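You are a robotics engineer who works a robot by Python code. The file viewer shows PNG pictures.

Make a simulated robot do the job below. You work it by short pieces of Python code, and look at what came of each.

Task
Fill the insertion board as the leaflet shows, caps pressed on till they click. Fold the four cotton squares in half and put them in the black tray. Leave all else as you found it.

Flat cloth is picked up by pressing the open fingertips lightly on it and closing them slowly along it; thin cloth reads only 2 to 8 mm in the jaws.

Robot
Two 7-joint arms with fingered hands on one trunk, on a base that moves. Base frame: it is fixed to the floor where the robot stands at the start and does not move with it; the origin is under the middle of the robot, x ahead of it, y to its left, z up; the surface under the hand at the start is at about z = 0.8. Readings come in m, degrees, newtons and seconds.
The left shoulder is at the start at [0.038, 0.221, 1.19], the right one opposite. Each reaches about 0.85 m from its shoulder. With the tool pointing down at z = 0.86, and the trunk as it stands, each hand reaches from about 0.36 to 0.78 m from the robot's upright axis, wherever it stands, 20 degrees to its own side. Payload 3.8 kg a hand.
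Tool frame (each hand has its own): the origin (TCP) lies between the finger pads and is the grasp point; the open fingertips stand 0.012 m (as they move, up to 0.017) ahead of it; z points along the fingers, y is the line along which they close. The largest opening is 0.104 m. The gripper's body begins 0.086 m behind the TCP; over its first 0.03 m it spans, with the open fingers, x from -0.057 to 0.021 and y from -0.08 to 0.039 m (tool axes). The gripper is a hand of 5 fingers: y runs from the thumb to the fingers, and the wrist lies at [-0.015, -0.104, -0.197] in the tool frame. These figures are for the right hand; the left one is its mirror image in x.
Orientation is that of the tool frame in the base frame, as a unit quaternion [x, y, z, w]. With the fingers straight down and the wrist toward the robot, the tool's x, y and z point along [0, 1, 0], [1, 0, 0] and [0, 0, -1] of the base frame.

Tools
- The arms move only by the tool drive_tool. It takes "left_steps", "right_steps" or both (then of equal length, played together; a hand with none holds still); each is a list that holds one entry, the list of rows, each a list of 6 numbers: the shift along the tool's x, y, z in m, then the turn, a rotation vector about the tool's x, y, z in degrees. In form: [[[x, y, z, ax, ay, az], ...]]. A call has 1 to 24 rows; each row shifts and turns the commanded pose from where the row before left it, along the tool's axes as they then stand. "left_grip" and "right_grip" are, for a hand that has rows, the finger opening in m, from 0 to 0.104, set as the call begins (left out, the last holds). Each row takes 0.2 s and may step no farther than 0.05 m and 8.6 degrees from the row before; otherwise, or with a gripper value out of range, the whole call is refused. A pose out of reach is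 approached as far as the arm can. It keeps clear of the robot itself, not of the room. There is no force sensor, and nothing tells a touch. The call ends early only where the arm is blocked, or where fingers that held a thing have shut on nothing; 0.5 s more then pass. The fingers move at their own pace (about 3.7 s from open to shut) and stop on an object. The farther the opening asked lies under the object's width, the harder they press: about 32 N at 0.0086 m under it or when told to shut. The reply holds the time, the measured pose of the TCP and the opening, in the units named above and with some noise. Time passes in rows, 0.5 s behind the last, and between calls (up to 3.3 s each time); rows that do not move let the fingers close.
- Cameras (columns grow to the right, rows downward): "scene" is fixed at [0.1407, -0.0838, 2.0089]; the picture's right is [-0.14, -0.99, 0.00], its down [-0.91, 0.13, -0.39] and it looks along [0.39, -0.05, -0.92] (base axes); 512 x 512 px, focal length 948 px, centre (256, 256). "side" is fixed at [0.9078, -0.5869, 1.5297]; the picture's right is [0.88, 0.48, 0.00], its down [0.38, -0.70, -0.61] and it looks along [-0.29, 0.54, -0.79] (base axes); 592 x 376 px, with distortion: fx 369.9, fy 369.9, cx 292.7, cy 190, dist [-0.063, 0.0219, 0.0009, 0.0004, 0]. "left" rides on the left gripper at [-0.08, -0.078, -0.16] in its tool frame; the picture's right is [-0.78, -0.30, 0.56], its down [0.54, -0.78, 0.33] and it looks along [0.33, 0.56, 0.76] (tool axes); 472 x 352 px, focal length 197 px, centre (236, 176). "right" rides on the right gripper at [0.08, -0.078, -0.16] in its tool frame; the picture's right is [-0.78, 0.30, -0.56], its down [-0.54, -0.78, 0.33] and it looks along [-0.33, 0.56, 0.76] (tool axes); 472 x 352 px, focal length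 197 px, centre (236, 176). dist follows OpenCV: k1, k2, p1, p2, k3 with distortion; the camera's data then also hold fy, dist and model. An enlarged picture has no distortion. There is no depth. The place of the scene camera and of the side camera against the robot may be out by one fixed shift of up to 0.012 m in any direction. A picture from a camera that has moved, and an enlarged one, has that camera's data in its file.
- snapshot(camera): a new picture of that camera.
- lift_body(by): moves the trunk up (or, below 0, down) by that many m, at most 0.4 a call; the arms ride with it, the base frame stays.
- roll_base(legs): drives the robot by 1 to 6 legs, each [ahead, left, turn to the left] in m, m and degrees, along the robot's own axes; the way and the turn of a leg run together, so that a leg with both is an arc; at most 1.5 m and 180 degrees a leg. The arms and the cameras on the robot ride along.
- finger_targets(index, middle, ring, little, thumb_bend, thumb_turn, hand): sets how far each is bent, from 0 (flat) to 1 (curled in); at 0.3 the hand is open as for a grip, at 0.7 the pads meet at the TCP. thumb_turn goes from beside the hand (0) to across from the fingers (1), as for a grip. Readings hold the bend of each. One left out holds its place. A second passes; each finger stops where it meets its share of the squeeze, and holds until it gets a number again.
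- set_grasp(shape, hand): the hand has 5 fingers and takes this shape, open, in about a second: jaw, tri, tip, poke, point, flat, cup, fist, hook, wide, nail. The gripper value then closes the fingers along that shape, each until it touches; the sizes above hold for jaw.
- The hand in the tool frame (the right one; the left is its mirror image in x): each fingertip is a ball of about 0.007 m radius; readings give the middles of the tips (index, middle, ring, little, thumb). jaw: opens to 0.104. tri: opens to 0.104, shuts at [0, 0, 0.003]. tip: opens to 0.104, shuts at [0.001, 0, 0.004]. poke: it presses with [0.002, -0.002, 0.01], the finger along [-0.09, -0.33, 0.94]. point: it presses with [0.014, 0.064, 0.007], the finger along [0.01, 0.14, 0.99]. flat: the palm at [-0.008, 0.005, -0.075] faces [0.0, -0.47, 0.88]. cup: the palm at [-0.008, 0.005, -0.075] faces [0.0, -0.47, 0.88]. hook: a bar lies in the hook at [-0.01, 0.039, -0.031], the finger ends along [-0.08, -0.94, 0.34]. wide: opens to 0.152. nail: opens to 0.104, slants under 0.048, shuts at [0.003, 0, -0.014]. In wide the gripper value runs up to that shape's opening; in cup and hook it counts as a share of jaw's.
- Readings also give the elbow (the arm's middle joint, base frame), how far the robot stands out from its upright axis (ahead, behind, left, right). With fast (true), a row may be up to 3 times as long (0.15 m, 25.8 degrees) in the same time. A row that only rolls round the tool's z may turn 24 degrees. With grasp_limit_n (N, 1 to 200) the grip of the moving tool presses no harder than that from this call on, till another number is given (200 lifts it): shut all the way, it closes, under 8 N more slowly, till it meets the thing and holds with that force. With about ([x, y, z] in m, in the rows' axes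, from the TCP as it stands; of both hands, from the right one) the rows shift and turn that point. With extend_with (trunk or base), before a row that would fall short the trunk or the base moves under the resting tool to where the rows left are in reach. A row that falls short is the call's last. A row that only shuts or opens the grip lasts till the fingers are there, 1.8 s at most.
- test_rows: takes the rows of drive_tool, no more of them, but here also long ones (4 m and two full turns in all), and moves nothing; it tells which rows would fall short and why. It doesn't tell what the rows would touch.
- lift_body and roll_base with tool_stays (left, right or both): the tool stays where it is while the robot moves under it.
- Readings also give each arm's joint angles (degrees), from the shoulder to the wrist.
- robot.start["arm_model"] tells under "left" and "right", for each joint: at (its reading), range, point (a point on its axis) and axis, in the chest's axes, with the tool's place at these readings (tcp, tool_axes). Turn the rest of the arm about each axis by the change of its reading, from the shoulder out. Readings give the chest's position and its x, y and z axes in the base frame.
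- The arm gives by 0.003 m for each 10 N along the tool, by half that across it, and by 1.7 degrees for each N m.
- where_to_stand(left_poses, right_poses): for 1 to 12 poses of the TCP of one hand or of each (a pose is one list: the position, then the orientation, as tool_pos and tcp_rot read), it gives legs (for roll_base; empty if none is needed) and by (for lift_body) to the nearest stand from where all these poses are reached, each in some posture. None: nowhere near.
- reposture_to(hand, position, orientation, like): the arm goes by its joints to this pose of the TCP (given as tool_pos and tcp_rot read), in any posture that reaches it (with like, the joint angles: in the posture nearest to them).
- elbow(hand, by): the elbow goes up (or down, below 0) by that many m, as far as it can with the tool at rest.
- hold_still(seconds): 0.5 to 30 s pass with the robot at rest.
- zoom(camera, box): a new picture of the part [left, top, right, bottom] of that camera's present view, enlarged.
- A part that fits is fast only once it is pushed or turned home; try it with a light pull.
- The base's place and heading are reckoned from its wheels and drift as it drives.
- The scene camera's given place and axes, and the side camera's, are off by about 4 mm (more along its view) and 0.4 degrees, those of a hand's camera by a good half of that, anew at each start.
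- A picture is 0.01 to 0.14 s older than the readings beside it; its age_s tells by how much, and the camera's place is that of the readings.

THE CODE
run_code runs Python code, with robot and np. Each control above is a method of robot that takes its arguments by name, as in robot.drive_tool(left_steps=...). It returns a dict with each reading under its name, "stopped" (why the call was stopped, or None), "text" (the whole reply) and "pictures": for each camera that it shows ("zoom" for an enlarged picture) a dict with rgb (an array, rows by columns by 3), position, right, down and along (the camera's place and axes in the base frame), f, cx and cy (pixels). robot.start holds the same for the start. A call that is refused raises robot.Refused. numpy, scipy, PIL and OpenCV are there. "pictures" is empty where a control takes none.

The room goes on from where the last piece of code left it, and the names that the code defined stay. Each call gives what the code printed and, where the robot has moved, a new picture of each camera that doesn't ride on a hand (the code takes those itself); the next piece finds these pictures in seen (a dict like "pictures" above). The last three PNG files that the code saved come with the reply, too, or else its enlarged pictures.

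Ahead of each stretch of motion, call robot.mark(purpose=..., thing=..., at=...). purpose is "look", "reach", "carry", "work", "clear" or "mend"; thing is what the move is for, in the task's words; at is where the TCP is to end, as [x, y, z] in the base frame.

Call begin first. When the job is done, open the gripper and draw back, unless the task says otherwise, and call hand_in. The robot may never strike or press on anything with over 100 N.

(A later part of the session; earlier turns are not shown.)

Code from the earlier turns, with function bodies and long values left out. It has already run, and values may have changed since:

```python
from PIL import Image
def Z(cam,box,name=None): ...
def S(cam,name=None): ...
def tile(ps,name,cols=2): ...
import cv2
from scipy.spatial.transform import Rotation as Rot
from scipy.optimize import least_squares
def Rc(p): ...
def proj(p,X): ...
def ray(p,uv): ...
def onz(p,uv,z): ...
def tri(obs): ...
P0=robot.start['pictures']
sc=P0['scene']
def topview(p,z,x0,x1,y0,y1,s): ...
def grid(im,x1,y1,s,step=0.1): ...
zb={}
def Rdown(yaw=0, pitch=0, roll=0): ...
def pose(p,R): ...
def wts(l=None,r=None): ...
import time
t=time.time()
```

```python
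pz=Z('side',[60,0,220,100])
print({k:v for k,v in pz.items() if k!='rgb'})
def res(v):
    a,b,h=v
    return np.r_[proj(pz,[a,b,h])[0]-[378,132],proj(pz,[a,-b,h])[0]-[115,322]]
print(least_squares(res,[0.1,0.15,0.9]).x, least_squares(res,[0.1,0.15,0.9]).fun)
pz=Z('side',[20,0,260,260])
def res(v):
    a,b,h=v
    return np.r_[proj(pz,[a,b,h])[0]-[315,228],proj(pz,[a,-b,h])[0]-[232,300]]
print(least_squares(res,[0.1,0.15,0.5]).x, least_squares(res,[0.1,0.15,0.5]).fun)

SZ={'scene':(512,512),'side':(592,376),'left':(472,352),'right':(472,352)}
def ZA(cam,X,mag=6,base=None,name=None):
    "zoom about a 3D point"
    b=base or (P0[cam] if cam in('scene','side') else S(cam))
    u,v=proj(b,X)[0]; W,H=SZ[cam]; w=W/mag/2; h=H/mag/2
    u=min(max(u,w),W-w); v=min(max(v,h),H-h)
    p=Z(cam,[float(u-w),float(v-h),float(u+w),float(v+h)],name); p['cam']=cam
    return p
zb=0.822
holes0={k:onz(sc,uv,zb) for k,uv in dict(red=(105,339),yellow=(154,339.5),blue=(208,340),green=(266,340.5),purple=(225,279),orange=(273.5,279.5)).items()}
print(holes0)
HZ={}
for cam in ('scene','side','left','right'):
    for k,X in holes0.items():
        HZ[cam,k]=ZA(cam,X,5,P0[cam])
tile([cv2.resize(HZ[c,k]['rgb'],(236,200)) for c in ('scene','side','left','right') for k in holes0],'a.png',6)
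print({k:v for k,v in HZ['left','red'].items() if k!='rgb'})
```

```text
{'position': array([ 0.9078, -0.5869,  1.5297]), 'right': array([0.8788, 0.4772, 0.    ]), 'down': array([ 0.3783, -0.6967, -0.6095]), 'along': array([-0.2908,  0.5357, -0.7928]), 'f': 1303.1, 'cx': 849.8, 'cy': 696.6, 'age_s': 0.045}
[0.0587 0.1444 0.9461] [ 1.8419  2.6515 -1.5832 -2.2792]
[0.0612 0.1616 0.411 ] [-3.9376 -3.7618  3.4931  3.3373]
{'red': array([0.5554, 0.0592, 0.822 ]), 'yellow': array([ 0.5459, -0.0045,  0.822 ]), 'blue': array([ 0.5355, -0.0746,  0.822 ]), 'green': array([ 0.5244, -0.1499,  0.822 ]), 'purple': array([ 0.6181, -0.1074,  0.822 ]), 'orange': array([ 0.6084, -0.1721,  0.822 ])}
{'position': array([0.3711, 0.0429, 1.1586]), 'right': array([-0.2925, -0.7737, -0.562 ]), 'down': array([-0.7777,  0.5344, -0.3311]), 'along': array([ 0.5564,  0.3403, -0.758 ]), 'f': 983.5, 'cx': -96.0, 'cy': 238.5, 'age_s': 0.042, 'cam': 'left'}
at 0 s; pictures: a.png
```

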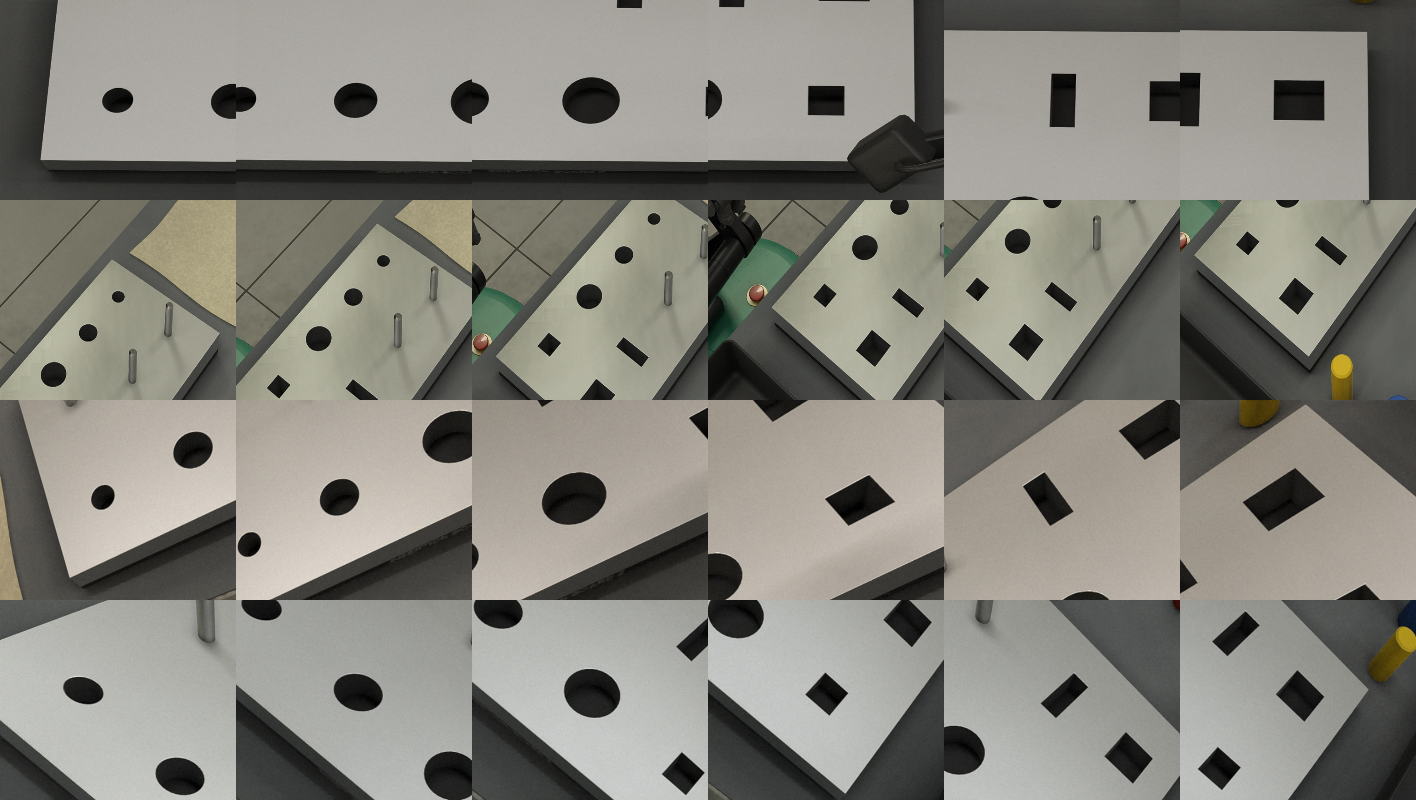

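```python
def rays(p,uv):
    uv=np.asarray(uv,float)
    d=np.c_[(uv[:,0]-p['cx'])/p['f'],(uv[:,1]-p['cy'])/p['f'],np.ones(len(uv))]@Rc(p)
    return d
def onzs(p,uv,z):
    d=rays(p,uv); return p['position']+d*((z-p['position'][2])/d[:,2])[:,None]
def hole_obs(p,X,z=None,rmax=0.03):
    z=X[2] if z is None else z
    g=cv2.GaussianBlur(p['rgb'].astype(np.float32).mean(2),(0,0),0.7)
    u,v=proj(p,X)[0]
    dist=np.linalg.norm(X-p['position']); rr=int(rmax*p['f']/dist)
    sub=g[max(0,int(v)-rr):int(v)+rr,max(0,int(u)-rr):int(u)+rr]
    hi=np.percentile(sub,75); lo=np.percentile(sub,1.5)
    th=(hi+lo)/2
    n,lab,st,cen=cv2.connectedComponentsWithStats((g<th).astype(np.uint8))
    best=min([i for i in range(1,n) if st[i,4]>150],key=lambda i:np.hypot(*(cen[i]-[u,v])))
    m=(lab==best).astype(np.uint8)
    big=cv2.resize(g,None,fx=4,fy=4,interpolation=cv2.INTER_LINEAR)
    mb=cv2.resize(cv2.dilate(m,np.ones((3,3),np.uint8)),None,fx=4,fy=4,interpolation=cv2.INTER_NEAREST)
    cs,_=cv2.findContours(((big<th)&(mb>0)).astype(np.uint8),cv2.RETR_EXTERNAL,cv2.CHAIN_APPROX_NONE)
    c=max(cs,key=len)[:,0,:].astype(float); c=(c+0.5)/4
    W=onzs(p,c,z); xy=((W[:,:2]-X[:2])*1000).astype(np.float32)
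    M=cv2.moments(xy); cxy=np.array([M['m10'],M['m01']])/M['m00']/1000+X[:2]
    rect=cv2.minAreaRect(xy)
    return dict(c=np.r_[cxy,z],uv=proj(p,np.r_[cxy,z])[0],area=abs(M['m00']),rect=rect,cont=c)
HO={}
for k,X in holes0.items():
    for cam in ('scene','side','left','right'):
        HO[cam,k]=o=hole_obs(HZ[cam,k],X)
        print(k,cam,o['c'],'d=%.2f'%(2*np.sqrt(o['area']/np.pi)),np.round(o['rect'][1],2),round(o['rect'][2],1))
LM=dict(cream_fr=[0.772,0.1217,0.797],brown_fr=[1.04,0.075,0.797],brown_nr=[0.79,0.125,0.797],bw=[1.074,-0.04,0.815],leaf_l=[0.855,-0.07,0.8],leaf_r=[0.795,-0.485,0.8],orange=[0.78,0.035,0.86],pin1=[0.645,0.048,0.86],pin2=[0.632,-0.03,0.86],yel=[0.69,-0.225,0.86])
LZ={(c,k):ZA(c,np.array(X)) for k,X in LM.items() for c in ('scene','side')}
def crop(p,X,h=110,k=1):
    u,v=proj(p,X)[0]; im=cv2.copyMakeBorder(p['rgb'],h,h,h,h,cv2.BORDER_CONSTANT)
    u=int(round(u));v=int(round(v)); return im[v:v+2*h,u:u+2*h].copy(),(u-h,v-h)
```

```text
red scene [0.5552 0.0594 0.822 ] d=17.47 [17.45 17.51] 53.2
red side [0.5532 0.0641 0.822 ] d=17.14 [17.36 16.94] 28.5
red left [0.5639 0.0676 0.822 ] d=17.55 [17.61 17.53] 52.9
red right [0.5619 0.0616 0.822 ] d=17.39 [17.42 17.43] 86.1
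yellow scene [ 0.5456 -0.0054  0.822 ] d=24.52 [24.48 24.56] 53.6
yellow side [ 0.5429 -0.0009  0.822 ] d=24.37 [24.58 24.21] 28.5
yellow left [0.5535 0.0017 0.822 ] d=24.71 [24.81 24.6 ] 52.6
yellow right [ 0.5516 -0.0033  0.822 ] d=24.47 [24.3  24.67] 53.3
blue scene [ 0.5352 -0.0752  0.822 ] d=32.55 [32.54 32.5 ] 53.3
blue side [ 0.5317 -0.071   0.822 ] d=32.44 [32.78 32.19] 52.8
blue left [ 0.5424 -0.069   0.822 ] d=32.84 [32.95 32.74] 31.0
blue right [ 0.5405 -0.0733  0.822 ] d=32.61 [32.52 32.66] 53.8
green scene [ 0.524 -0.15   0.822] d=23.18 [20.63 20.63] 81.5
green side [ 0.5196 -0.1462  0.822 ] d=23.05 [20.65 20.62] 81.0
green left [ 0.5306 -0.1445  0.822 ] d=23.25 [20.74 20.69] 81.2
green right [ 0.5286 -0.1486  0.822 ] d=23.18 [20.72 20.64] 80.9
purple scene [ 0.6178 -0.108   0.822 ] d=26.99 [14.55 39.75] 81.4
purple side [ 0.6147 -0.1047  0.822 ] d=26.71 [14.33 39.87] 81.0
purple left [ 0.6262 -0.1026  0.822 ] d=27.12 [14.69 39.94] 81.2
purple right [ 0.6233 -0.1073  0.822 ] d=26.83 [14.5  39.63] 80.8
orange scene [ 0.6081 -0.1727  0.822 ] d=33.21 [29.5  29.58] 81.6
orange side [ 0.6042 -0.1697  0.822 ] d=33.08 [29.41 29.65] 80.9
orange left [ 0.6159 -0.168   0.822 ] d=33.52 [29.88 29.86] 81.1
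orange right [ 0.6131 -0.1724  0.822 ] d=33.15 [29.57 29.59] 80.9
at 0 s; pictures: 113_zoom.png, 114_zoom.png, 115_zoom.png
```

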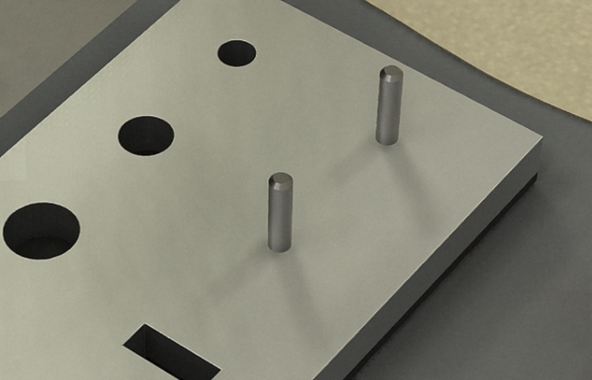

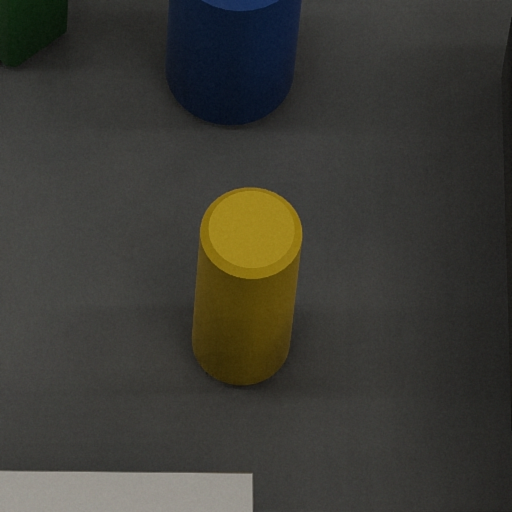

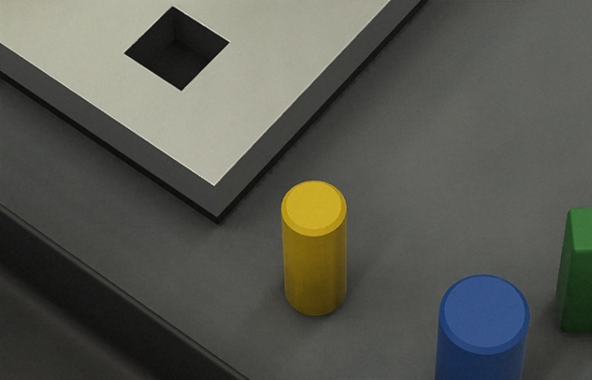

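```python
LM=dict(cream_fr=[0.772,0.1217,0.797],brown_fr=[1.04,0.075,0.797],brown_nr=[0.79,0.125,0.797],bw=[1.074,-0.04,0.815],leaf_l=[0.855,-0.07,0.8],leaf_r=[0.795,-0.485,0.8],pin1=[0.645,0.048,0.86],pin2=[0.632,-0.03,0.86],b_fl=[0.6975,0.078,0.822],b_fr=[0.652,-0.219,0.822],b_nl=[0.515,0.105,0.822],capA=[1.092,0.134,0.81])
LZ={};OFF={}
out={}
for c in ('scene','side','left','right'):
    ims=[]
    for k,X in LM.items():
        X=np.array(X); u,v=proj(P0[c],X)[0]
        if not(0<u<SZ[c][0] and 0<v<SZ[c][1]): ims.append(np.zeros((160,160,3),np.uint8)); continue
        LZ[c,k]=p=ZA(c,X,6,P0[c]); im,OFF[c,k]=crop(p,X,80)
        cv2.putText(im,k,(2,10),0,0.35,(255,255,0)); ims.append(im)
    out[c]=ims
tile([out[c][i] for c in out for i in range(6)],'a.png',6)
tile([out[c][i] for c in out for i in range(6,12)],'b.png',6)
```

```text
at 0 s; pictures: a.png, b.png
```

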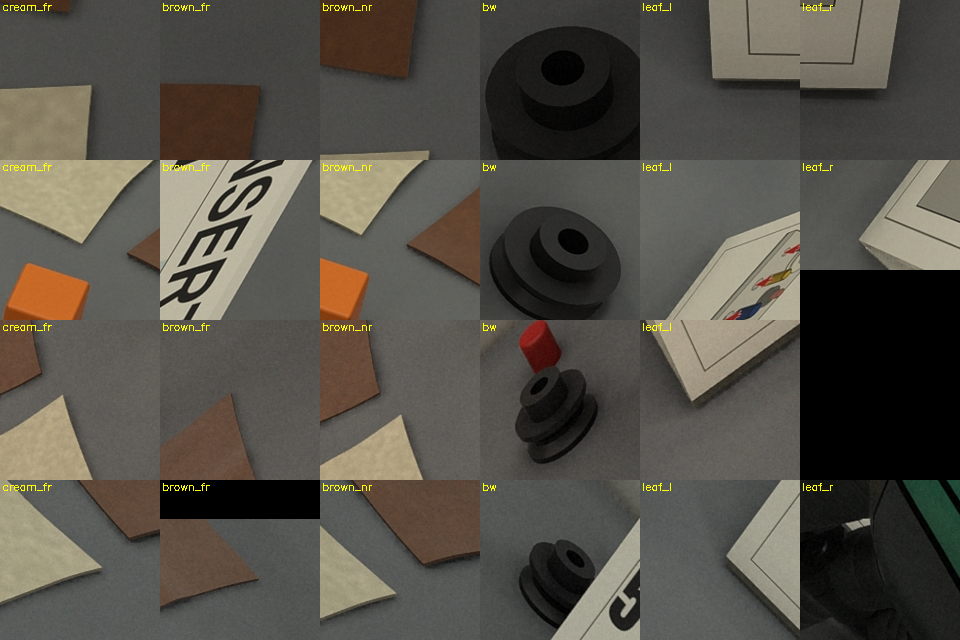

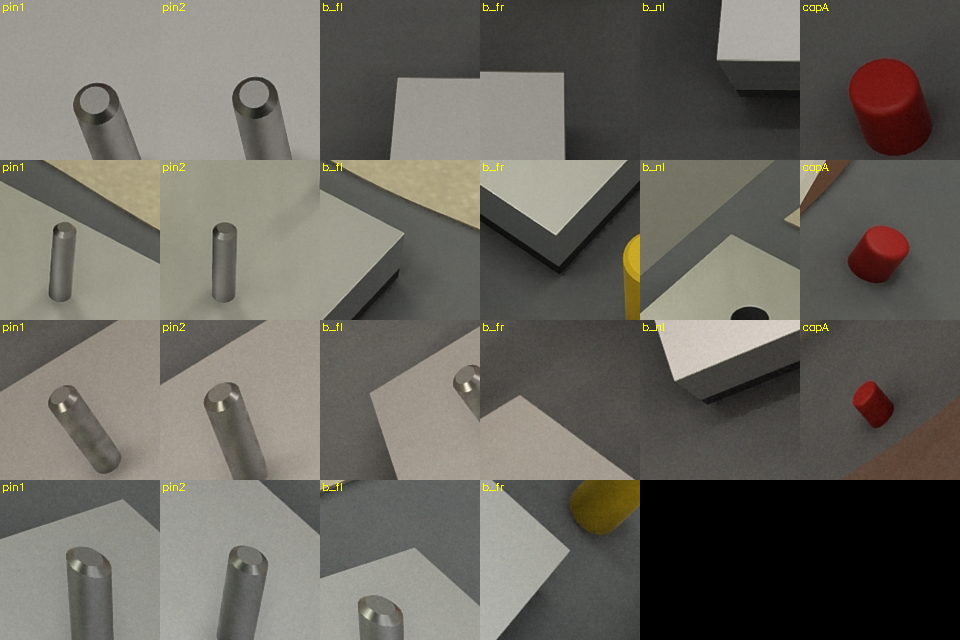

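```python
picks={'scene':dict(cream_fr=(92,85.5),brown_fr=(101,86),brown_nr=(87.5,77),bw=(83,67.5),leaf_l=(72.5,78.5),leaf_r=(86.5,88),pin1=(95,100),pin2=(94,94.5),b_fl=(78,77.5),b_fr=(83.5,72.5),b_nl=(77.5,59),capA=(84,85)),
'side':dict(cream_fr=(82,83),brown_nr=(86.5,84.5),bw=(93,81.5),leaf_l=(85,79),leaf_r=(59,81),pin1=(65,67.5),pin2=(65,67.5),b_fl=(84.5,73.5),b_fr=(75.5,75),b_nl=(91,75),capA=(88,81.5)),
'left':dict(cream_fr=(63,75),brown_fr=(71,73.5),brown_nr=(59.5,73),bw=(59.5,66),leaf_l=(52,81.5),pin1=(61,75.5),pin2=(60.5,73.5),b_fl=(50,74),b_fr=(40,75.5),b_nl=(34.5,61)),
'right':dict(cream_fr=(102,87.5),brown_fr=(98,99),brown_nr=(105,84.5),bw=(95.5,80),leaf_l=(86.5,77),pin1=(88,78),pin2=(88,76),b_fl=(95,67.5),b_fr=(90,70.5))}
obs=[]
for c in picks:
    for k,uv in picks[c].items(): obs.append((c,k,LZ[c,k],np.array(uv)+OFF[c,k],1.0))
    for k in holes0: obs.append((c,k,HZ[c,k],HO[c,k]['uv'],0.3))
names=list(LM)+list(holes0); X0={**{k:np.array(v) for k,v in LM.items()},**holes0}
cams=['scene','side','left','right']
def corr(p,v):
    q=dict(p); dR=Rot.from_rotvec(v[3:]).as_matrix()
    q['position']=p['position']+v[:3]
    R=Rc(p); U,_,Vt=np.linalg.svd(R); R=U@Vt
    for n,a in zip(('right','down','along'),R): q[n]=dR@a
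    return q
def unpack(v):
    return {c:v[6*i:6*i+6] for i,c in enumerate(cams)},v[24:27],{k:v[27+3*i:30+3*i] for i,k in enumerate(names)}
lev=list(holes0)+['b_fl','b_fr','b_nl']
def res(v):
    C,sh,X=unpack(v); r=[]
    for c,k,p,uv,s in obs: r+=list((proj(corr(p,C[c]),X[k])[0]-uv)/s)
    for c in cams:
        if c in('scene','side'): r+=list((C[c][:3]-sh)/0.004)+list(C[c][3:]/np.radians(0.3))
        else: r+=list(C[c][:3]/0.003)+list(C[c][3:]/np.radians(0.4))
    r+=list(sh/0.007)
    zm=np.mean([X[k][2] for k in lev]); r+=[(X[k][2]-zm)/0.00003 for k in lev]
    r+=[(X['cream_fr'][2]-X['brown_fr'][2])/0.0004,(X['cream_fr'][2]-X['brown_nr'][2])/0.0004,(X['pin1'][2]-X['pin2'][2])/0.0001,(X['leaf_l'][2]-X['leaf_r'][2])/0.0002]
    return np.array(r)
v0=np.r_[np.zeros(27),np.concatenate([X0[k] for k in names])]
sol=least_squares(res,v0,x_scale=0.001,loss='soft_l1')
CC,sh,XW=unpack(sol.x)
for c in cams: print(c,CC[c][:3]*1000,np.degrees(CC[c][3:]))
for k in names: print(k,XW[k])
for (c,k,p,uv,s),r in zip(obs,sol.fun[:2*len(obs)].reshape(-1,2)):
    if np.abs(r).max()>1.2: print(c,k,r*s)
```

```text
scene [ 2.6085  4.3526 -0.894 ] [ 0.1266 -0.1558 -0.3703]
side [ 4.378   5.9635 -4.3856] [0.1311 0.1047 0.0954]
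left [ 0.9331 -1.9284 -0.2262] [-0.3042  0.1322 -0.1451]
right [-1.5805  0.9751  0.6233] [ 0.2955 -0.349   0.2314]
cream_fr [0.7763 0.1216 0.8005]
brown_fr [1.0431 0.071  0.8003]
brown_nr [0.7967 0.1256 0.8006]
bw [ 1.0777 -0.0405  0.8246]
leaf_l [ 0.8597 -0.066   0.8041]
leaf_r [ 0.7937 -0.4819  0.8041]
pin1 [0.6427 0.0478 0.8689]
pin2 [ 0.6305 -0.0293  0.8689]
b_fl [0.7024 0.0811 0.8287]
b_fr [ 0.6558 -0.2157  0.8287]
b_nl [0.5248 0.1088 0.8287]
capA [1.0945 0.1331 0.8163]
red [0.5598 0.0629 0.8287]
yellow [ 0.5497 -0.0015  0.8287]
blue [ 0.5389 -0.0708  0.8287]
green [ 0.5273 -0.1451  0.8287]
purple [ 0.6209 -0.104   0.8287]
orange [ 0.6108 -0.1683  0.8287]
side leaf_l [ 1.2582 -0.1222]
at 0 s; pictures: none, as the robot has not moved
```

```python
def FX(p,cam=None):
    cam=cam or p['cam']; q=corr(p,CC[cam]); q['cam']=cam; return q
PW={c:FX(P0[c],c) for c in ('scene','side')}
def ZW(cam,X,mag=6): return FX(ZA(cam,np.array(X,float),mag,PW[cam]))
ZT=0.7995; ZB=0.8287
def cyl(d,h,ch=0.0015,n=48):
    a=np.linspace(0,2*np.pi,n,endpoint=False); o=[]
    for r,z in ((d/2-ch,0),(d/2,ch),(d/2,h-ch),(d/2-ch,h)): o.append(np.c_[r*np.cos(a),r*np.sin(a),np.full(n,z)])
    return np.vstack(o)
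def box(a,b,h,ch=0.0008):
    o=[]
    for sx in(-1,1):
        for sy in(-1,1):
            for sz in(-1,1):
                for k in range(3):
                    v=np.array([a/2-ch,b/2-ch,h/2-ch]); v[k]+=ch
                    o.append(v*[sx,sy,sz]+[0,0,h/2])
    return np.array(o)
HUE=dict(red=(0,9),yellow=(24,8),blue=(110,12),green=(60,18),orange=(12,6),purple=(137,14))
def cmask(p,col,smin=None):
    im=cv2.GaussianBlur(p['rgb'],(0,0),0.8)
    hsv=cv2.cvtColor(im,cv2.COLOR_RGB2HSV).astype(int); h0,dh=HUE[col]
    d=np.abs((hsv[...,0]-h0+90)%180-90)
    smin=smin or dict(red=135,yellow=135,blue=105,green=95,orange=170,purple=85)[col]
    m=((d<=dh)&(hsv[...,1]>smin)&(hsv[...,2]>14)).astype(np.uint8)
    return cv2.morphologyEx(m,cv2.MORPH_OPEN,np.ones((3,3),np.uint8))
def hullsd(uv,pts):
    idx=cv2.convexHull(uv.astype(np.float32),returnPoints=False)[:,0]; H=uv[idx]
    e=np.roll(H,-1,0)-H; L=np.linalg.norm(e,axis=1); ok=L>1e-6; H=H[ok]; e=e[ok]/L[ok,None]
    n=np.c_[e[:,1],-e[:,0]]
    if np.mean(np.sum((H.mean(0)-H)*n,1))>0: n=-n
    return (pts@n.T-np.sum(H*n,1)).max(1),H
def ccont(p,col,W,margin=25,smin=None):
    m=cmask(p,col,smin); cs,_=cv2.findContours(m,cv2.RETR_EXTERNAL,cv2.CHAIN_APPROX_NONE); uv=proj(p,W); o=[]
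    for c in cs:
        c=c[:,0,:].astype(float)+0.5
        if len(c)<30: continue
        sdv,_=hullsd(uv,c)
        if np.median(sdv)<margin*0.6: 
            k=(c[:,0]>2)&(c[:,1]>2)&(c[:,0]<m.shape[1]-2)&(c[:,1]<m.shape[0]-2)&(sdv<margin*2); o.append(c[k])
    return np.vstack(o) if o else np.zeros((0,2))
def overlay(p,W,pts=None,h=None,col=(0,255,255)):
    im=p['rgb'].copy(); uv=proj(p,W); _,H=hullsd(uv,uv[:1])
    cv2.polylines(im,[np.round((H-0.5)*16).astype(np.int32)],True,col,1,cv2.LINE_AA,4)
    if h:
        q=dict(p);q['rgb']=im; im=crop(q,W.mean(0),h)[0]
    return im
def Rz(a): return Rot.from_euler('z',a,degrees=True).as_matrix()
parts0=dict(red=('c',[0.797,-0.135],[0.016,0.06]),yellow=('c',[0.688,-0.222],[0.023,0.06]),blue=('c',[0.76,-0.23],[0.031,0.06]),
 green=('b',[0.785,-0.18],[0.019,0.019,0.06,30]),orange=('b',[0.78,0.033],[0.028,0.028,0.06,0]),purple=('b',[1.125,0.315],[0.038,0.013,0.06,20]),capA=('c',[1.0945,0.133],[0.018,0.017]),capB=('c',[1.148,-0.06],[0.018,0.017]))
PART={};ims=[]
for k,(t,xy,dm) in parts0.items():
    col='red' if k.startswith('cap') else k
    def model(v):
        if t=='c': return cyl(v[2],v[3])+[v[0],v[1],ZT]
        return box(v[2],v[3],v[4])@Rz(v[5]*1000).T+[v[0],v[1],ZT]
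    v=np.array(xy+dm,float)
    if t=='b': v[5]/=1000
    cs=['side','left'] if k in('purple','capB') else ['scene','side']
    ps=[ZW(c,model(v).mean(0)) if c!='left' else FX(ZA(c,model(v).mean(0),6,P0[c])) for c in cs]
    for it in range(2):
        pts=[ccont(p,col,model(v),40) for p in ps]
        f=lambda v:np.concatenate([hullsd(proj(p,model(v)),q)[0]+0.3 for p,q in zip(ps,pts)])
        s=least_squares(f,v,x_scale=0.001,loss='soft_l1',diff_step=1e-5); v=s.x
    PART[k]=v; print(k,v*1000,np.median(np.abs(s.fun)))
    ims+=[overlay(p,model(v),h=115) for p in ps]
tile(ims,'a.png',4)
```

```text
red [ 807.1265 -137.4582   15.4938   60.1595] 0.5262946781952393
yellow [ 701.9507 -221.8994   22.8326   59.8574] 0.4322013147528992
blue [ 773.844  -231.0055   30.3564   59.8234] 0.6790765761927957
green [ 793.9644 -182.2207   17.5514   17.9665   58.8027   28.7995] 0.45578340941533496
orange [785.0541  33.0224  26.6177  26.6584  59.6533   4.7592] 0.8030600550185085
purple [1125.2029  318.3775   11.8932   36.2838   58.7755   46.544 ] 0.28180763153706606
capA [1093.5889  133.1258   18.1202   18.0538] 1.148998572290563
capB [1145.2132  -58.7649   17.9387   17.582 ] 0.878200544996264
at 0 s; pictures: a.png
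```

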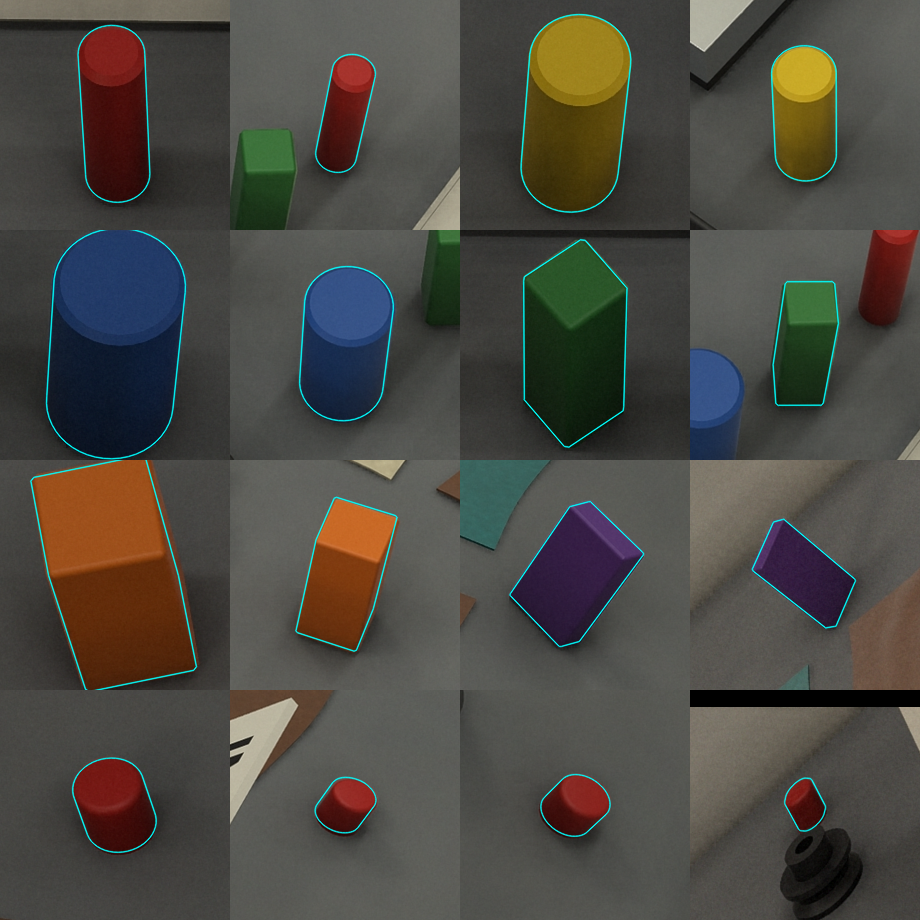

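```python
pa=FX(Z('side',[410,165,530,305]),'side'); pb=FX(Z('right',[170,0,400,170]),'right'); pc=FX(Z('side',[330,250,480,376]),'side'); pd=FX(Z('side',[100,185,310,376]),'side')
tile([pa,pb,pc,pd],'a.png')
```

```text
at 0 s; pictures: a.png
```

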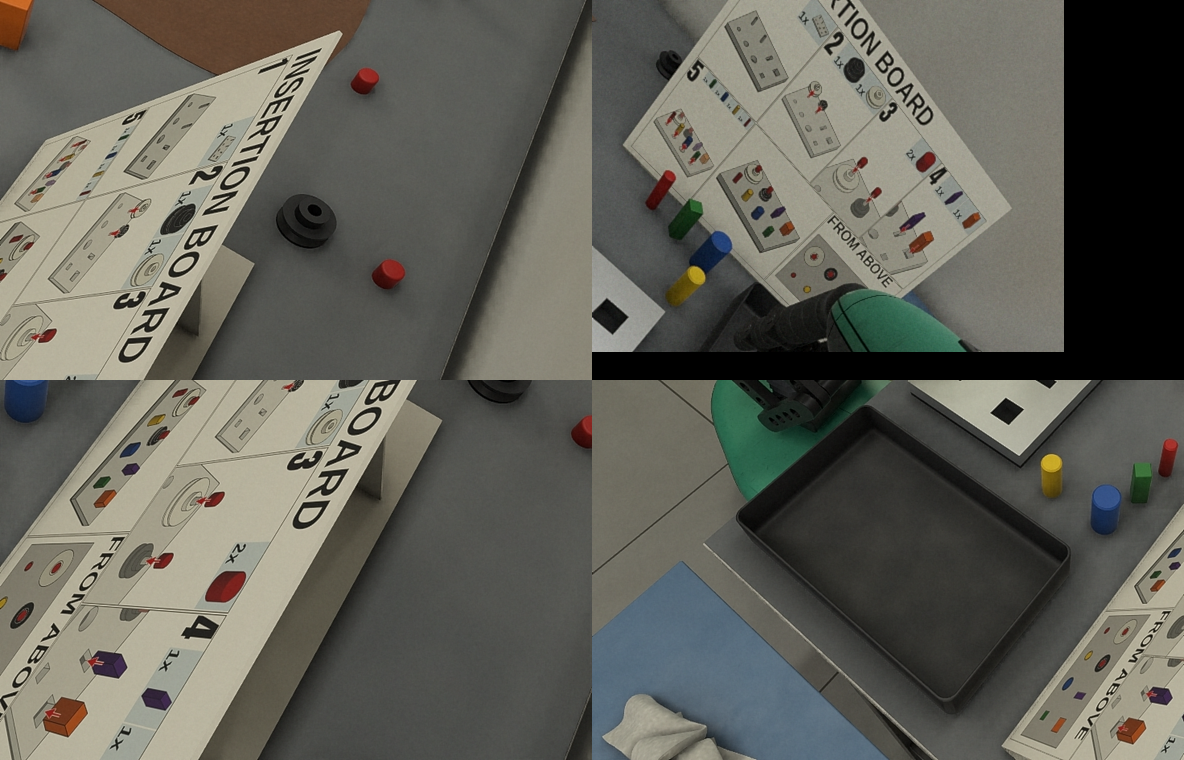

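```python
Ll,Lr=XW['leaf_l'],XW['leaf_r']; eL=(Ll-Lr)/np.linalg.norm(Ll-Lr); eF=np.cross(eL,[0,0,1.])
def res(v):
    o=eF*v[0]+[0,0,v[1]]
    return np.r_[proj(pa,Ll+o)[0]-[337,31],proj(pb,Lr+o)[0]-[1011-592,209]]
s=least_squares(res,[0.1,0.2]); LT=eF*s.x[0]+[0,0,s.x[1]]
print('leaf top',Ll+LT,Lr+LT,s.fun,eL)
print('plate corner',onz(pa,(254,263),ZT+0.002), onz(pc,(263,380),ZT+0.002),'strut',onz(pa,(200,335),ZT))
print('far edge',onz(pa,(588,0),ZT),onz(pa,(443,378),ZT))
print('near right corner',onz(pd,(704-592,545-380),ZT),onz(pd,(937-592,378),ZT))
print('near edge',onz(PW['scene'],(100,406),ZT),onz(PW['scene'],(500,409),ZT))
for a,b in (((736,516),(500,376)),((870,404),(348,372)),((1072,551),(348,158)),((947,700),(484,158))):
    print('tray',tri([(pd,(a[0]-592,a[1]-380)),(PW['scene'],b)]))
print('unseen corner',onz(PW['side'],(400,376),ZT),onz(PW['side'],(500,376),ZT))

AM=robot.start['arm_model']
def fk_chest(h,q):
    m=AM[h]; R=np.eye(3); t=np.zeros(3); pts=[]; axs=[]
    for a0,qq,p,ax in zip(m['at'],q,m['point'],m['axis']):
        p=np.array(p); ax=np.array(ax)/np.linalg.norm(ax)
        pts.append(R@p+t); axs.append(R@ax)
        th=np.radians(qq-a0); K=np.array([[0,-ax[2],ax[1]],[ax[2],0,-ax[0]],[-ax[1],ax[0],0]])
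        Rj=np.eye(3)+np.sin(th)*K+(1-np.cos(th))*K@K
        t=R@(p-Rj@p)+t; R=R@Rj
    return R@np.array(m['tcp'])+t, R@np.array(m['tool_axes']).T, np.array(pts), np.array(axs)
st=robot.start
for h in('left','right'):
    p,R,pts,ax=fk_chest(h,st[h+'_joint angles']); C=np.array(st['chest axes']).T
    print(C@p+st['chest position'],st[h+'_tool_pos'],C@pts[3]+st['chest position'],st[h+'_elbow'])
    print(np.linalg.norm(pts[3]-pts[1]),np.linalg.norm(pts[5]-pts[3]),R.T@(pts[5]-p),R.T@(pts[6]-p),R.T@ax[6])
```

```text
leaf top [ 1.0076 -0.0894  1.0634] [ 0.9416 -0.5054  1.0634] [-0.0045  0.0461  0.1057  0.0785] [0.1567 0.9876 0.    ]
plate corner [ 1.0501 -0.096   0.8015] [ 1.0088 -0.3767  0.8015] strut [ 1.0283 -0.1763  0.7995]
far edge [1.273  0.3519 0.7995] [ 1.1982 -0.1222  0.7995]
near right corner [ 0.4001 -0.4657  0.7995] [ 0.7462 -0.5182  0.7995]
near edge [0.4799 0.08   0.7995] [ 0.4013 -0.4334  0.7995]
tray (array([ 0.4342, -0.4316,  0.8409]), [9.066697579516757e-05, 9.066697579499037e-05])
tray (array([ 0.4667, -0.2428,  0.8394]), [0.0012939734392583765, 0.0012939734392583993])
tray (array([ 0.7691, -0.2974,  0.8468]), [0.0009583108908698853, 0.0009583108908698052])
tray (array([ 0.7392, -0.481 ,  0.8541]), [0.0011116849730191398, 0.0011116849730190565])
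unseen corner [ 1.0172 -0.3688  0.7995] [ 1.18   -0.2836  0.7995]
[0.4488 0.1242 0.9999] [0.4491, 0.1245, 0.9992] [0.2234 0.4231 1.085 ] [0.224, 0.4231, 1.0852]
0.29356440703490166 0.32928391858217787 [ 0.015  -0.1044 -0.1972] [ 0.0151 -0.0714 -0.1534] [ 0.     -0.6018 -0.7986]
[ 0.4605 -0.2321  1.0326] [0.4608, -0.2321, 1.0316] [ 0.1658 -0.4487  1.0559] [0.166, -0.4488, 1.0561]
0.29352822707406795 0.3292768734475395 [-0.0151 -0.1045 -0.1972] [-0.015  -0.0714 -0.1533] [0.     0.6018 0.7987]
at 0 s; pictures: none, as the robot has not moved
```

```python
pz=FX(Z('side',[50,20,250,230]),'side')
im=cv2.resize(pz['rgb'],None,fx=2,fy=2,interpolation=cv2.INTER_CUBIC)
im=(255*(im/255.)**0.6).astype(np.uint8)
for y in(-0.15,0.15):
    for x in(-0.1,0,0.1):
        for z in (0.4,0.5,0.6,0.7,0.8,0.9):
            u,v=proj(pz,[x,y,z])[0]*2
            cv2.circle(im,(int(u),int(v)),2,(255,0,0) if y<0 else (0,0,255),-1)
            if x==0.1: cv2.putText(im,'%.1f'%z,(int(u)+3,int(v)),0,0.4,(255,255,0))
Image.fromarray(im).save('a.png')
```

```text
at 0 s; pictures: a.png
```

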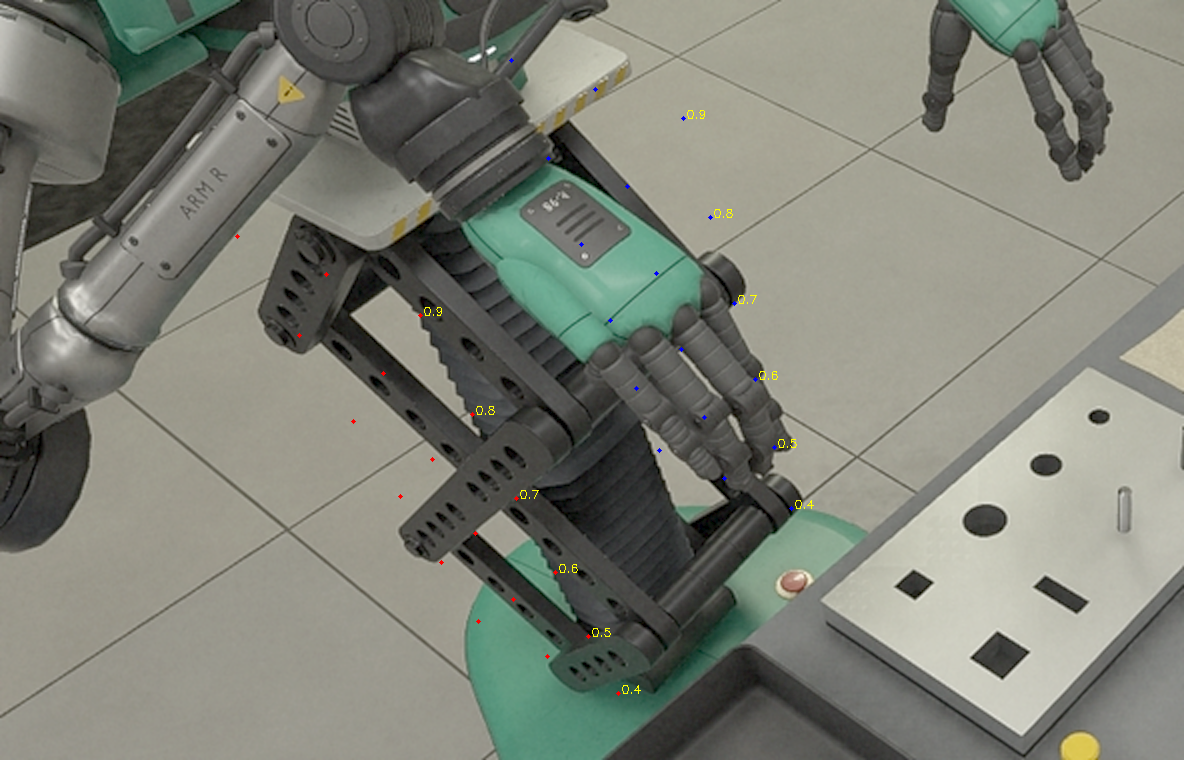

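```python
pa=FX(Z('left',[330,250,472,352]),'left'); pb=FX(Z('right',[0,250,142,352]),'right'); pc=FX(Z('scene',[380,380,512,512]),'scene'); pd=FX(Z('side',[90,130,250,260]),'side')
g=lambda p:(255*(p['rgb']/255.)**0.6).astype(np.uint8)
ims=[]
for p in (pa,pb,pc,pd):
    im=g(p)
    if p is not pc:
        for r,c in((0.25,(255,0,0)),(0.3,(255,255,0))):
            for a in range(0,360,10):
                u,v=proj(p,[r*np.cos(np.radians(a)),r*np.sin(np.radians(a)),0.22])[0]
                if abs(u)<2000 and abs(v)<2000: cv2.circle(im,(int(u),int(v)),2,c,-1)
    ims.append(im)
tile(ims,'a.png')
def T(X): X=np.array(X,float); return np.array([X[:2]@eF[:2],X[:2]@eL[:2],X[2] if len(X)>2 else 0])
def Wd(u,v,z=0): return eF*u+eL*v+[0,0,z]
TY=np.degrees(np.arctan2(eF[1],eF[0])); print(TY)
```

```text
-9.016031552694447
at 0 s; pictures: a.png
```

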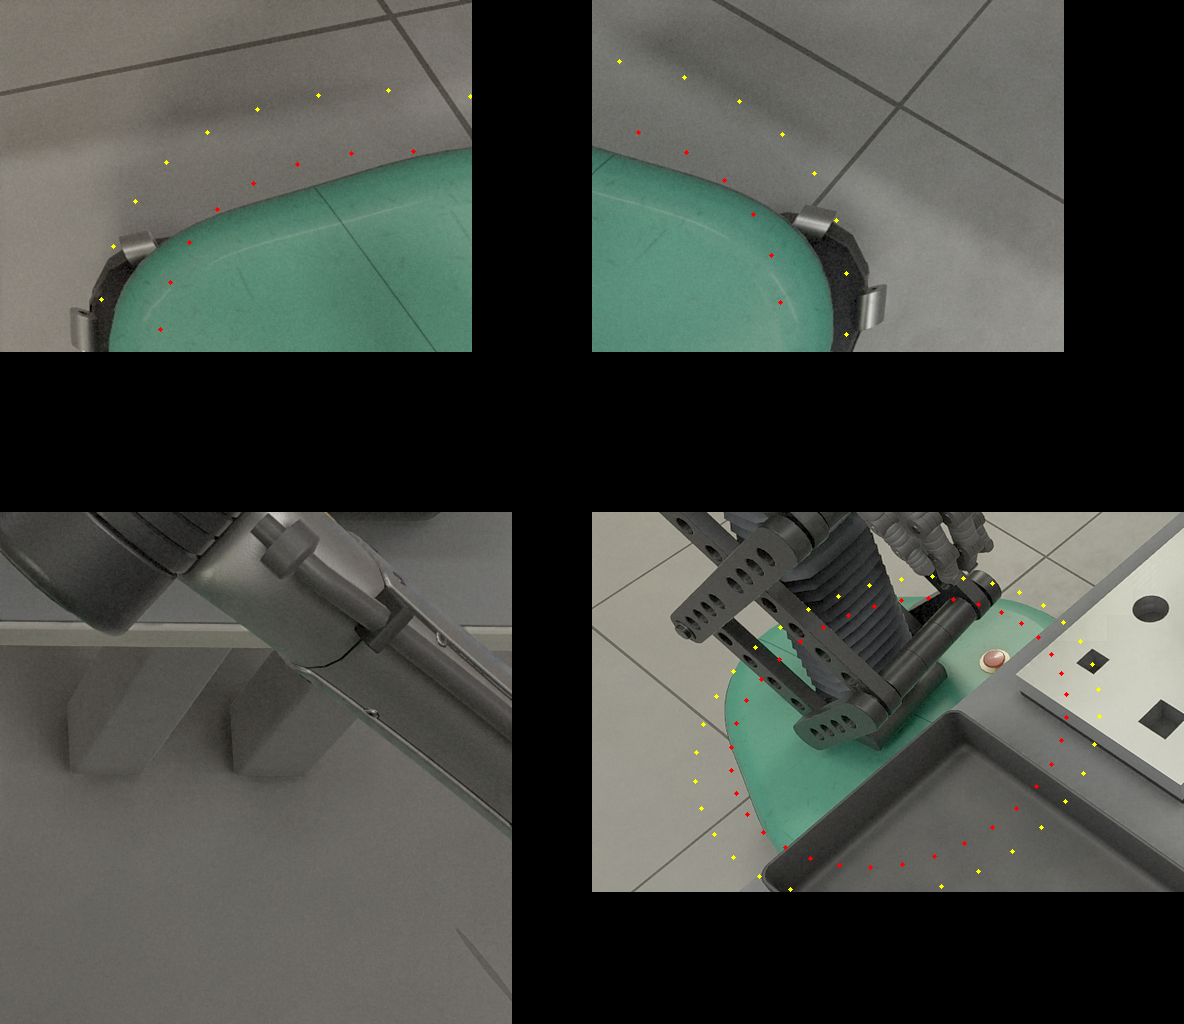

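```python
print([T(onz(pc,uv,0)) for uv in((72,258),(140,262),(235,262),(305,265))])
CH0=np.array(st['chest axes']).T; CP0=np.array([-0.0018,0,1.1934])
def chest(base,lift=0):
    R=Rz(base[2]); return R@CP0+[base[0],base[1],lift], R@CH0
def ik(h,p,R,cp,cR,q0,qn=None,it=60):
    pc_=cR.T@(np.array(p)-cp); Rc_=cR.T@R; q=np.array(q0,float); rg=np.array(AM[h]['range']); lo=rg[:,0]+2; hi=rg[:,1]-2
    for i in range(it):
        pp,RR,pts,ax=fk_chest(h,q)
        e=np.r_[pc_-pp,0.3*Rot.from_matrix(Rc_@RR.T).as_rotvec()]
        if np.linalg.norm(e)<1e-4 and (qn is None or i>15): break
        J=np.vstack([np.cross(ax,pp-pts).T,0.3*ax.T])
        for _ in range(2):
            Ji=J.T@np.linalg.inv(J@J.T+2e-4*np.eye(6)); dq=Ji@e
            if qn is not None and i<15: dq+=(np.eye(7)-Ji@J)@np.radians(np.array(qn)-q)*0.3
            blk=((q<=lo+1e-6)&(dq<0))|((q>=hi-1e-6)&(dq>0))
            if not blk.any(): break
            J[:,blk]=0
        dq=np.degrees(dq); m=np.abs(dq).max()
        if m>15: dq*=15/m
        q=np.clip(q+dq,lo,hi)
    return q,np.linalg.norm(e),(cR@pts.T).T+cp
def seg(a,b,n): return a+(b-a)*np.linspace(0,1,n)[:,None]
def spheres(h,p,R,pts=None):
    s=1 if h=='right' else -1
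    L=[([0.08,-0.078,-0.16],0.027),([0.04,-0.078,-0.16],0.015),([-0.015,-0.104,-0.197],0.05),([-0.015,-0.07,-0.153],0.042),([-0.015,-0.04,-0.115],0.035),([0,0,-0.09],0.025),([-0.035,0,-0.09],0.025),([0,0.025,-0.07],0.02),([-0.04,0.02,-0.07],0.018),([0,0.05,-0.035],0.013),([-0.043,0.05,-0.035],0.013),([0,-0.045,-0.05],0.018)]
    C=[p+R@(np.array(c)*[s,1,1]) for c,r in L]; r=[r for c,r in L]
    if pts is not None:
        C+=list(seg(pts[3],pts[5],10)); r+=list(np.linspace(0.055,0.035,10)); C+=list(seg(pts[1],pts[3],6)); r+=[0.06]*6
    return np.array(C),np.array(r)
LU=LT/np.linalg.norm(LT); LN=np.cross(LU,eL); LW=np.linalg.norm(Ll-Lr); LH=np.linalg.norm(LT)
def leafdist(C):
    d=C-Lr; a=d@eL; b=d@LU; n=d@LN
    return np.sqrt((a-np.clip(a,0,LW))**2+(b-np.clip(b,0,LH))**2+n**2)-0.004
def leafclear(h,p,R,pts=None):
    C,r=spheres(h,np.array(p),R,pts); return (leafdist(C)-r).min()
QS={h:np.array(st[h+'_joint angles']) for h in('left','right')}
def TB(u,v,a): w=Wd(u,v); return [w[0],w[1],a+TY]
def RT(yaw,pitch=0,roll=0): return Rdown(yaw+TY,pitch,roll)
for b in (TB(0.26,-0.15,55),TB(0.28,-0.12,55),TB(0.24,-0.2,55)):
  for tgt in ((1.09,-0.33),(1.13,-0.33),(1.1,-0.26)):
    for lift in(-0.1,0.1):
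      best=None
      for yaw in (0,30,60,90):
        for roll in (0,):
            R=RT(yaw,0,roll); p=Wd(*tgt,0.81)
            q,e,pts=ik('right',p,R,*chest(b,lift),QS['right'])
            print(np.round(b,2),tgt,lift,yaw,'e %.3f clr %.3f'%(e,leafclear('right',p,R,pts)),np.round(q)) if e<0.005 else None
```

```text
[array([ 0.5855, -0.3474,  0.    ]), array([ 0.5838, -0.3845,  0.    ]), array([ 0.5845, -0.4364,  0.    ]), array([ 0.5834, -0.4746,  0.    ])]
[ 0.23 -0.19 45.98] (1.09, -0.33) -0.1 0 e 0.000 clr -0.046 [ -9.  58.  45.  71.  42. -67.  16.]
[ 0.23 -0.19 45.98] (1.09, -0.33) -0.1 30 e 0.000 clr -0.007 [ -7.  62.  46.  58.  66. -66. -27.]
[ 0.23 -0.19 45.98] (1.09, -0.33) -0.1 60 e 0.000 clr -0.007 [ 38.  73.   5.  20.  84. -77. -75.]
[ 0.23 -0.19 45.98] (1.09, -0.33) 0.1 0 e 0.000 clr -0.046 [  7.  53.  17.  40.  46. -36.  10.]
[ 0.23 -0.19 45.98] (1.13, -0.33) -0.1 0 e 0.000 clr -0.029 [  3.  67.  30.  55.  47. -60.  13.]
[ 0.23 -0.19 45.98] (1.13, -0.33) -0.1 30 e 0.000 clr -0.006 [ 20.  71.  18.  36.  74. -61. -36.]
[ 0.23 -0.19 45.98] (1.1, -0.26) -0.1 0 e 0.000 clr -0.037 [ -2.  64.  29.  71.  42. -65.  27.]
[ 0.23 -0.19 45.98] (1.1, -0.26) -0.1 30 e 0.000 clr -0.036 [  1.  65.  30.  60.  66. -62. -16.]
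[ 0.23 -0.19 45.98] (1.1, -0.26) -0.1 60 e 0.000 clr -0.035 [ 37.  70.   1.  30.  85. -73. -64.]
[ 0.23 -0.19 45.98] (1.1, -0.26) 0.1 0 e 0.000 clr -0.037 [ 18.  52.   3.  39.  39. -37.  22.]
[ 0.23 -0.19 45.98] (1.1, -0.26) 0.1 30 e 0.004 clr -0.036 [ 38.  53.   4.  11.  76. -39. -54.]
[ 0.26 -0.16 45.98] (1.09, -0.33) -0.1 0 e 0.000 clr -0.046 [-14.  54.  54.  76.  41. -69.  12.]
[ 0.26 -0.16 45.98] (1.09, -0.33) -0.1 30 e 0.000 clr -0.007 [-13.  58.  56.  63.  64. -69. -29.]
[ 0.26 -0.16 45.98] (1.09, -0.33) -0.1 60 e 0.000 clr -0.007 [  6.  72.  33.  33.  87. -78. -71.]
[ 0.26 -0.16 45.98] (1.09, -0.33) 0.1 0 e 0.000 clr -0.046 [ -4.  51.  26.  48.  47. -37.   9.]
[ 0.26 -0.16 45.98] (1.09, -0.33) 0.1 30 e 0.000 clr -0.007 [ 18.  56.  24.  17.  80. -45. -62.]
[ 0.26 -0.16 45.98] (1.13, -0.33) -0.1 0 e 0.000 clr -0.028 [ -6.  62.  44.  61.  45. -64.  10.]
[ 0.26 -0.16 45.98] (1.13, -0.33) -0.1 30 e 0.000 clr -0.007 [  2.  68.  39.  44.  71. -64. -36.]
[ 0.26 -0.16 45.98] (1.13, -0.33) 0.1 0 e 0.002 clr -0.037 [ 31.  55.  14.  11.  53. -31. -17.]
[ 0.26 -0.16 45.98] (1.1, -0.26) -0.1 0 e 0.000 clr -0.037 [ -9.  58.  41.  77.  40. -69.  23.]
[ 0.26 -0.16 45.98] (1.1, -0.26) -0.1 30 e 0.000 clr -0.035 [ -8.  61.  44.  66.  63. -66. -19.]
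[ 0.26 -0.16 45.98] (1.1, -0.26) -0.1 60 e 0.000 clr -0.033 [ 11.  70.  23.  42.  88. -74. -61.]
[ 0.26 -0.16 45.98] (1.1, -0.26) 0.1 0 e 0.000 clr -0.037 [  4.  52.  13.  49.  40. -39.  23.]
[ 0.26 -0.16 45.98] (1.1, -0.26) 0.1 30 e 0.000 clr -0.040 [ 16.  54.  13.  30.  78. -41. -45.]
[ 0.21 -0.24 45.98] (1.09, -0.33) -0.1 0 e 0.000 clr -0.046 [ -0.  64.  29.  67.  44. -64.  23.]
[ 0.21 -0.24 45.98] (1.09, -0.33) -0.1 30 e 0.000 clr -0.007 [  4.  67.  29.  54.  68. -62. -22.]
[ 0.21 -0.24 45.98] (1.09, -0.33) -0.1 60 e 0.004 clr -0.007 [ 62.  68.  -9.  11.  75. -74. -75.]
[ 0.21 -0.24 45.98] (1.09, -0.33) 0.1 0 e 0.000 clr -0.046 [ 24.  52.   4.  31.  43. -35.  12.]
[ 0.21 -0.24 45.98] (1.13, -0.33) -0.1 0 e 0.000 clr -0.030 [ 24.  69.   4.  48.  49. -58.  18.]
[ 0.21 -0.24 45.98] (1.13, -0.33) -0.1 30 e 0.000 clr -0.005 [ 47.  67.  -3.  26.  68. -59. -36.]
[ 0.21 -0.24 45.98] (1.1, -0.26) -0.1 0 e 0.000 clr -0.037 [ 18.  69.   3.  63.  46. -62.  33.]
[ 0.21 -0.24 45.98] (1.1, -0.26) -0.1 30 e 0.000 clr -0.037 [ 20.  69.   5.  53.  69. -58. -13.]
[ 0.21 -0.24 45.98] (1.1, -0.26) -0.1 60 e 0.003 clr -0.041 [ 69.  62. -15.  11.  72. -71. -70.]
[ 0.21 -0.24 45.98] (1.1, -0.26) 0.1 0 e 0.000 clr -0.037 [ 41.  48. -10.  20.  37. -33.  17.]
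at 0 s; pictures: none, as the robot has not moved
```

```python
STATE=dict(robot.start); CMD={}
def meas(h,r=None):
    r=r or STATE; return np.array(r[h+'_tool_pos']),Rot.from_quat(r[h+'_tcp_rot']).as_matrix()
def upd(r,reset=()):
    STATE.update({k:v for k,v in r.items() if k!='pictures'})
    for h in reset: CMD[h]=meas(h)
    if r.get('stopped'): print('STOPPED:',r['stopped'])
    return r
for h in('left','right'): CMD[h]=meas(h)
def yawof(R): return np.degrees(np.arctan2(R[1,1],R[0,1]))
def show(*hs):
    for h in hs or ('left','right'):
        p,R=meas(h); pc_,Rc_=CMD[h]
        print(h,'pos',p,'T',T(p),'yaw %.1f'%yawof(R),'z',R[:,2].round(3),'cmd-meas mm',((pc_-p)*1000).round(1),'deg',np.degrees(Rot.from_matrix(Rc_@R.T).as_rotvec()).round(1),'open',STATE[h+'_opening'],'q',STATE[h+'_joint angles'])
    print('t',STATE['time'],'base',STATE['robot x, y, heading'],'chest',STATE['chest position'],STATE['chest axes'][2],STATE['trunk travel left (down, up)'])
def leg_to(b):
    x,y,a=STATE['robot x, y, heading']; d=Rz(-a)[:2,:2]@np.array([b[0]-x,b[1]-y]); th=np.radians(b[2]-a)
    if abs(th)>1e-4: d=np.linalg.solve(np.array([[np.sin(th),-(1-np.cos(th))],[1-np.cos(th),np.sin(th)]])/th,d)
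    return [float(d[0]),float(d[1]),float(b[2]-a)]
def L3(p): return [round(float(v),4) for v in p]
b=TB(0.15,-0.25,20); print(b,leg_to(b))
robot.mark(purpose='reach',thing='white wheel',at=L3(Wd(0.83,-0.54,0.99)))
r=upd(robot.roll_base(legs=[leg_to(b)]),('left','right')); print(r['text']); show()
tile([S('left'),S('right')],'a.png')
```

```text
[np.float64(0.10896897516806192), np.float64(-0.2704177550644402), np.float64(10.983968447305553)] [0.08151868416111453, -0.28262242220476536, 10.883968447305554]
time: 2.4
left_tool_pos: [0.5256, -0.0675, 0.9991]
left_tcp_rot: [0.635, 0.773, 0.003, -0.003]
left_opening: 0.1038
left_shape: jaw
left_bend: [0.3, 0.3, 0.3, 0.3, 0.3, 0.97]
left_fingertips: [[-0.0064, 0.0572, 0.0027], [0.0113, 0.0588, 0.0043], [0.0271, 0.06, -0.0001], [0.0424, 0.0574, -0.0193], [0.0004, -0.0588, 0.0019]]
left_joint angles: [61.4, 48.2, -53.6, 130.0, 42.8, -97.1, 63.6]
left_elbow: [0.2469, 0.1841, 1.0851]
right_tool_pos: [0.6055, -0.4152, 1.031]
right_tcp_rot: [0.637, 0.771, -0.004, -0.002]
right_opening: 0.1038
right_shape: jaw
right_bend: [0.3, 0.3, 0.3, 0.3, 0.3, 0.97]
right_fingertips: [[0.006, 0.0574, 0.0029], [-0.011, 0.0581, 0.0036], [-0.0279, 0.059, 0.0], [-0.0427, 0.0571, -0.0187], [0.0008, -0.0584, 0.002]]
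right_joint angles: [40.6, 53.2, -20.3, 128.6, 48.2, -98.1, 41.8]
right_elbow: [0.3562, -0.6831, 1.056]
trunk travel left (down, up): [-0.265, 0.191]
robot x, y, heading: [0.107, -0.2778, 10.7]
stands out: [0.54, 0.36, 0.49, 0.53]
chest position: [0.1073, -0.2755, 1.1934]
chest axes: [[0.9769, 0.1897, -0.098], [-0.1905, 0.9817, 0.0012], [0.0964, 0.0175, 0.9952]]
left pos [ 0.5256 -0.0675  0.9991] T [0.5297 0.0157 0.9991] yaw 11.2 z [-0.001  0.008 -1.   ] cmd-meas mm [0. 0. 0.] deg [0. 0. 0.] open 0.1038 q [61.4, 48.2, -53.6, 130.0, 42.8, -97.1, 63.6]
right pos [ 0.6055 -0.4152  1.031 ] T [ 0.6631 -0.3152  1.031 ] yaw 10.9 z [-0.008 -0.004 -1.   ] cmd-meas mm [0. 0. 0.] deg [0. 0. 0.] open 0.1038 q [40.6, 53.2, -20.3, 128.6, 48.2, -98.1, 41.8]
t 2.4 base [0.107, -0.2778, 10.7] chest [0.1073, -0.2755, 1.1934] [0.0964, 0.0175, 0.9952] [-0.265, 0.191]
at 2 s; pictures: scene, side, a.png
```

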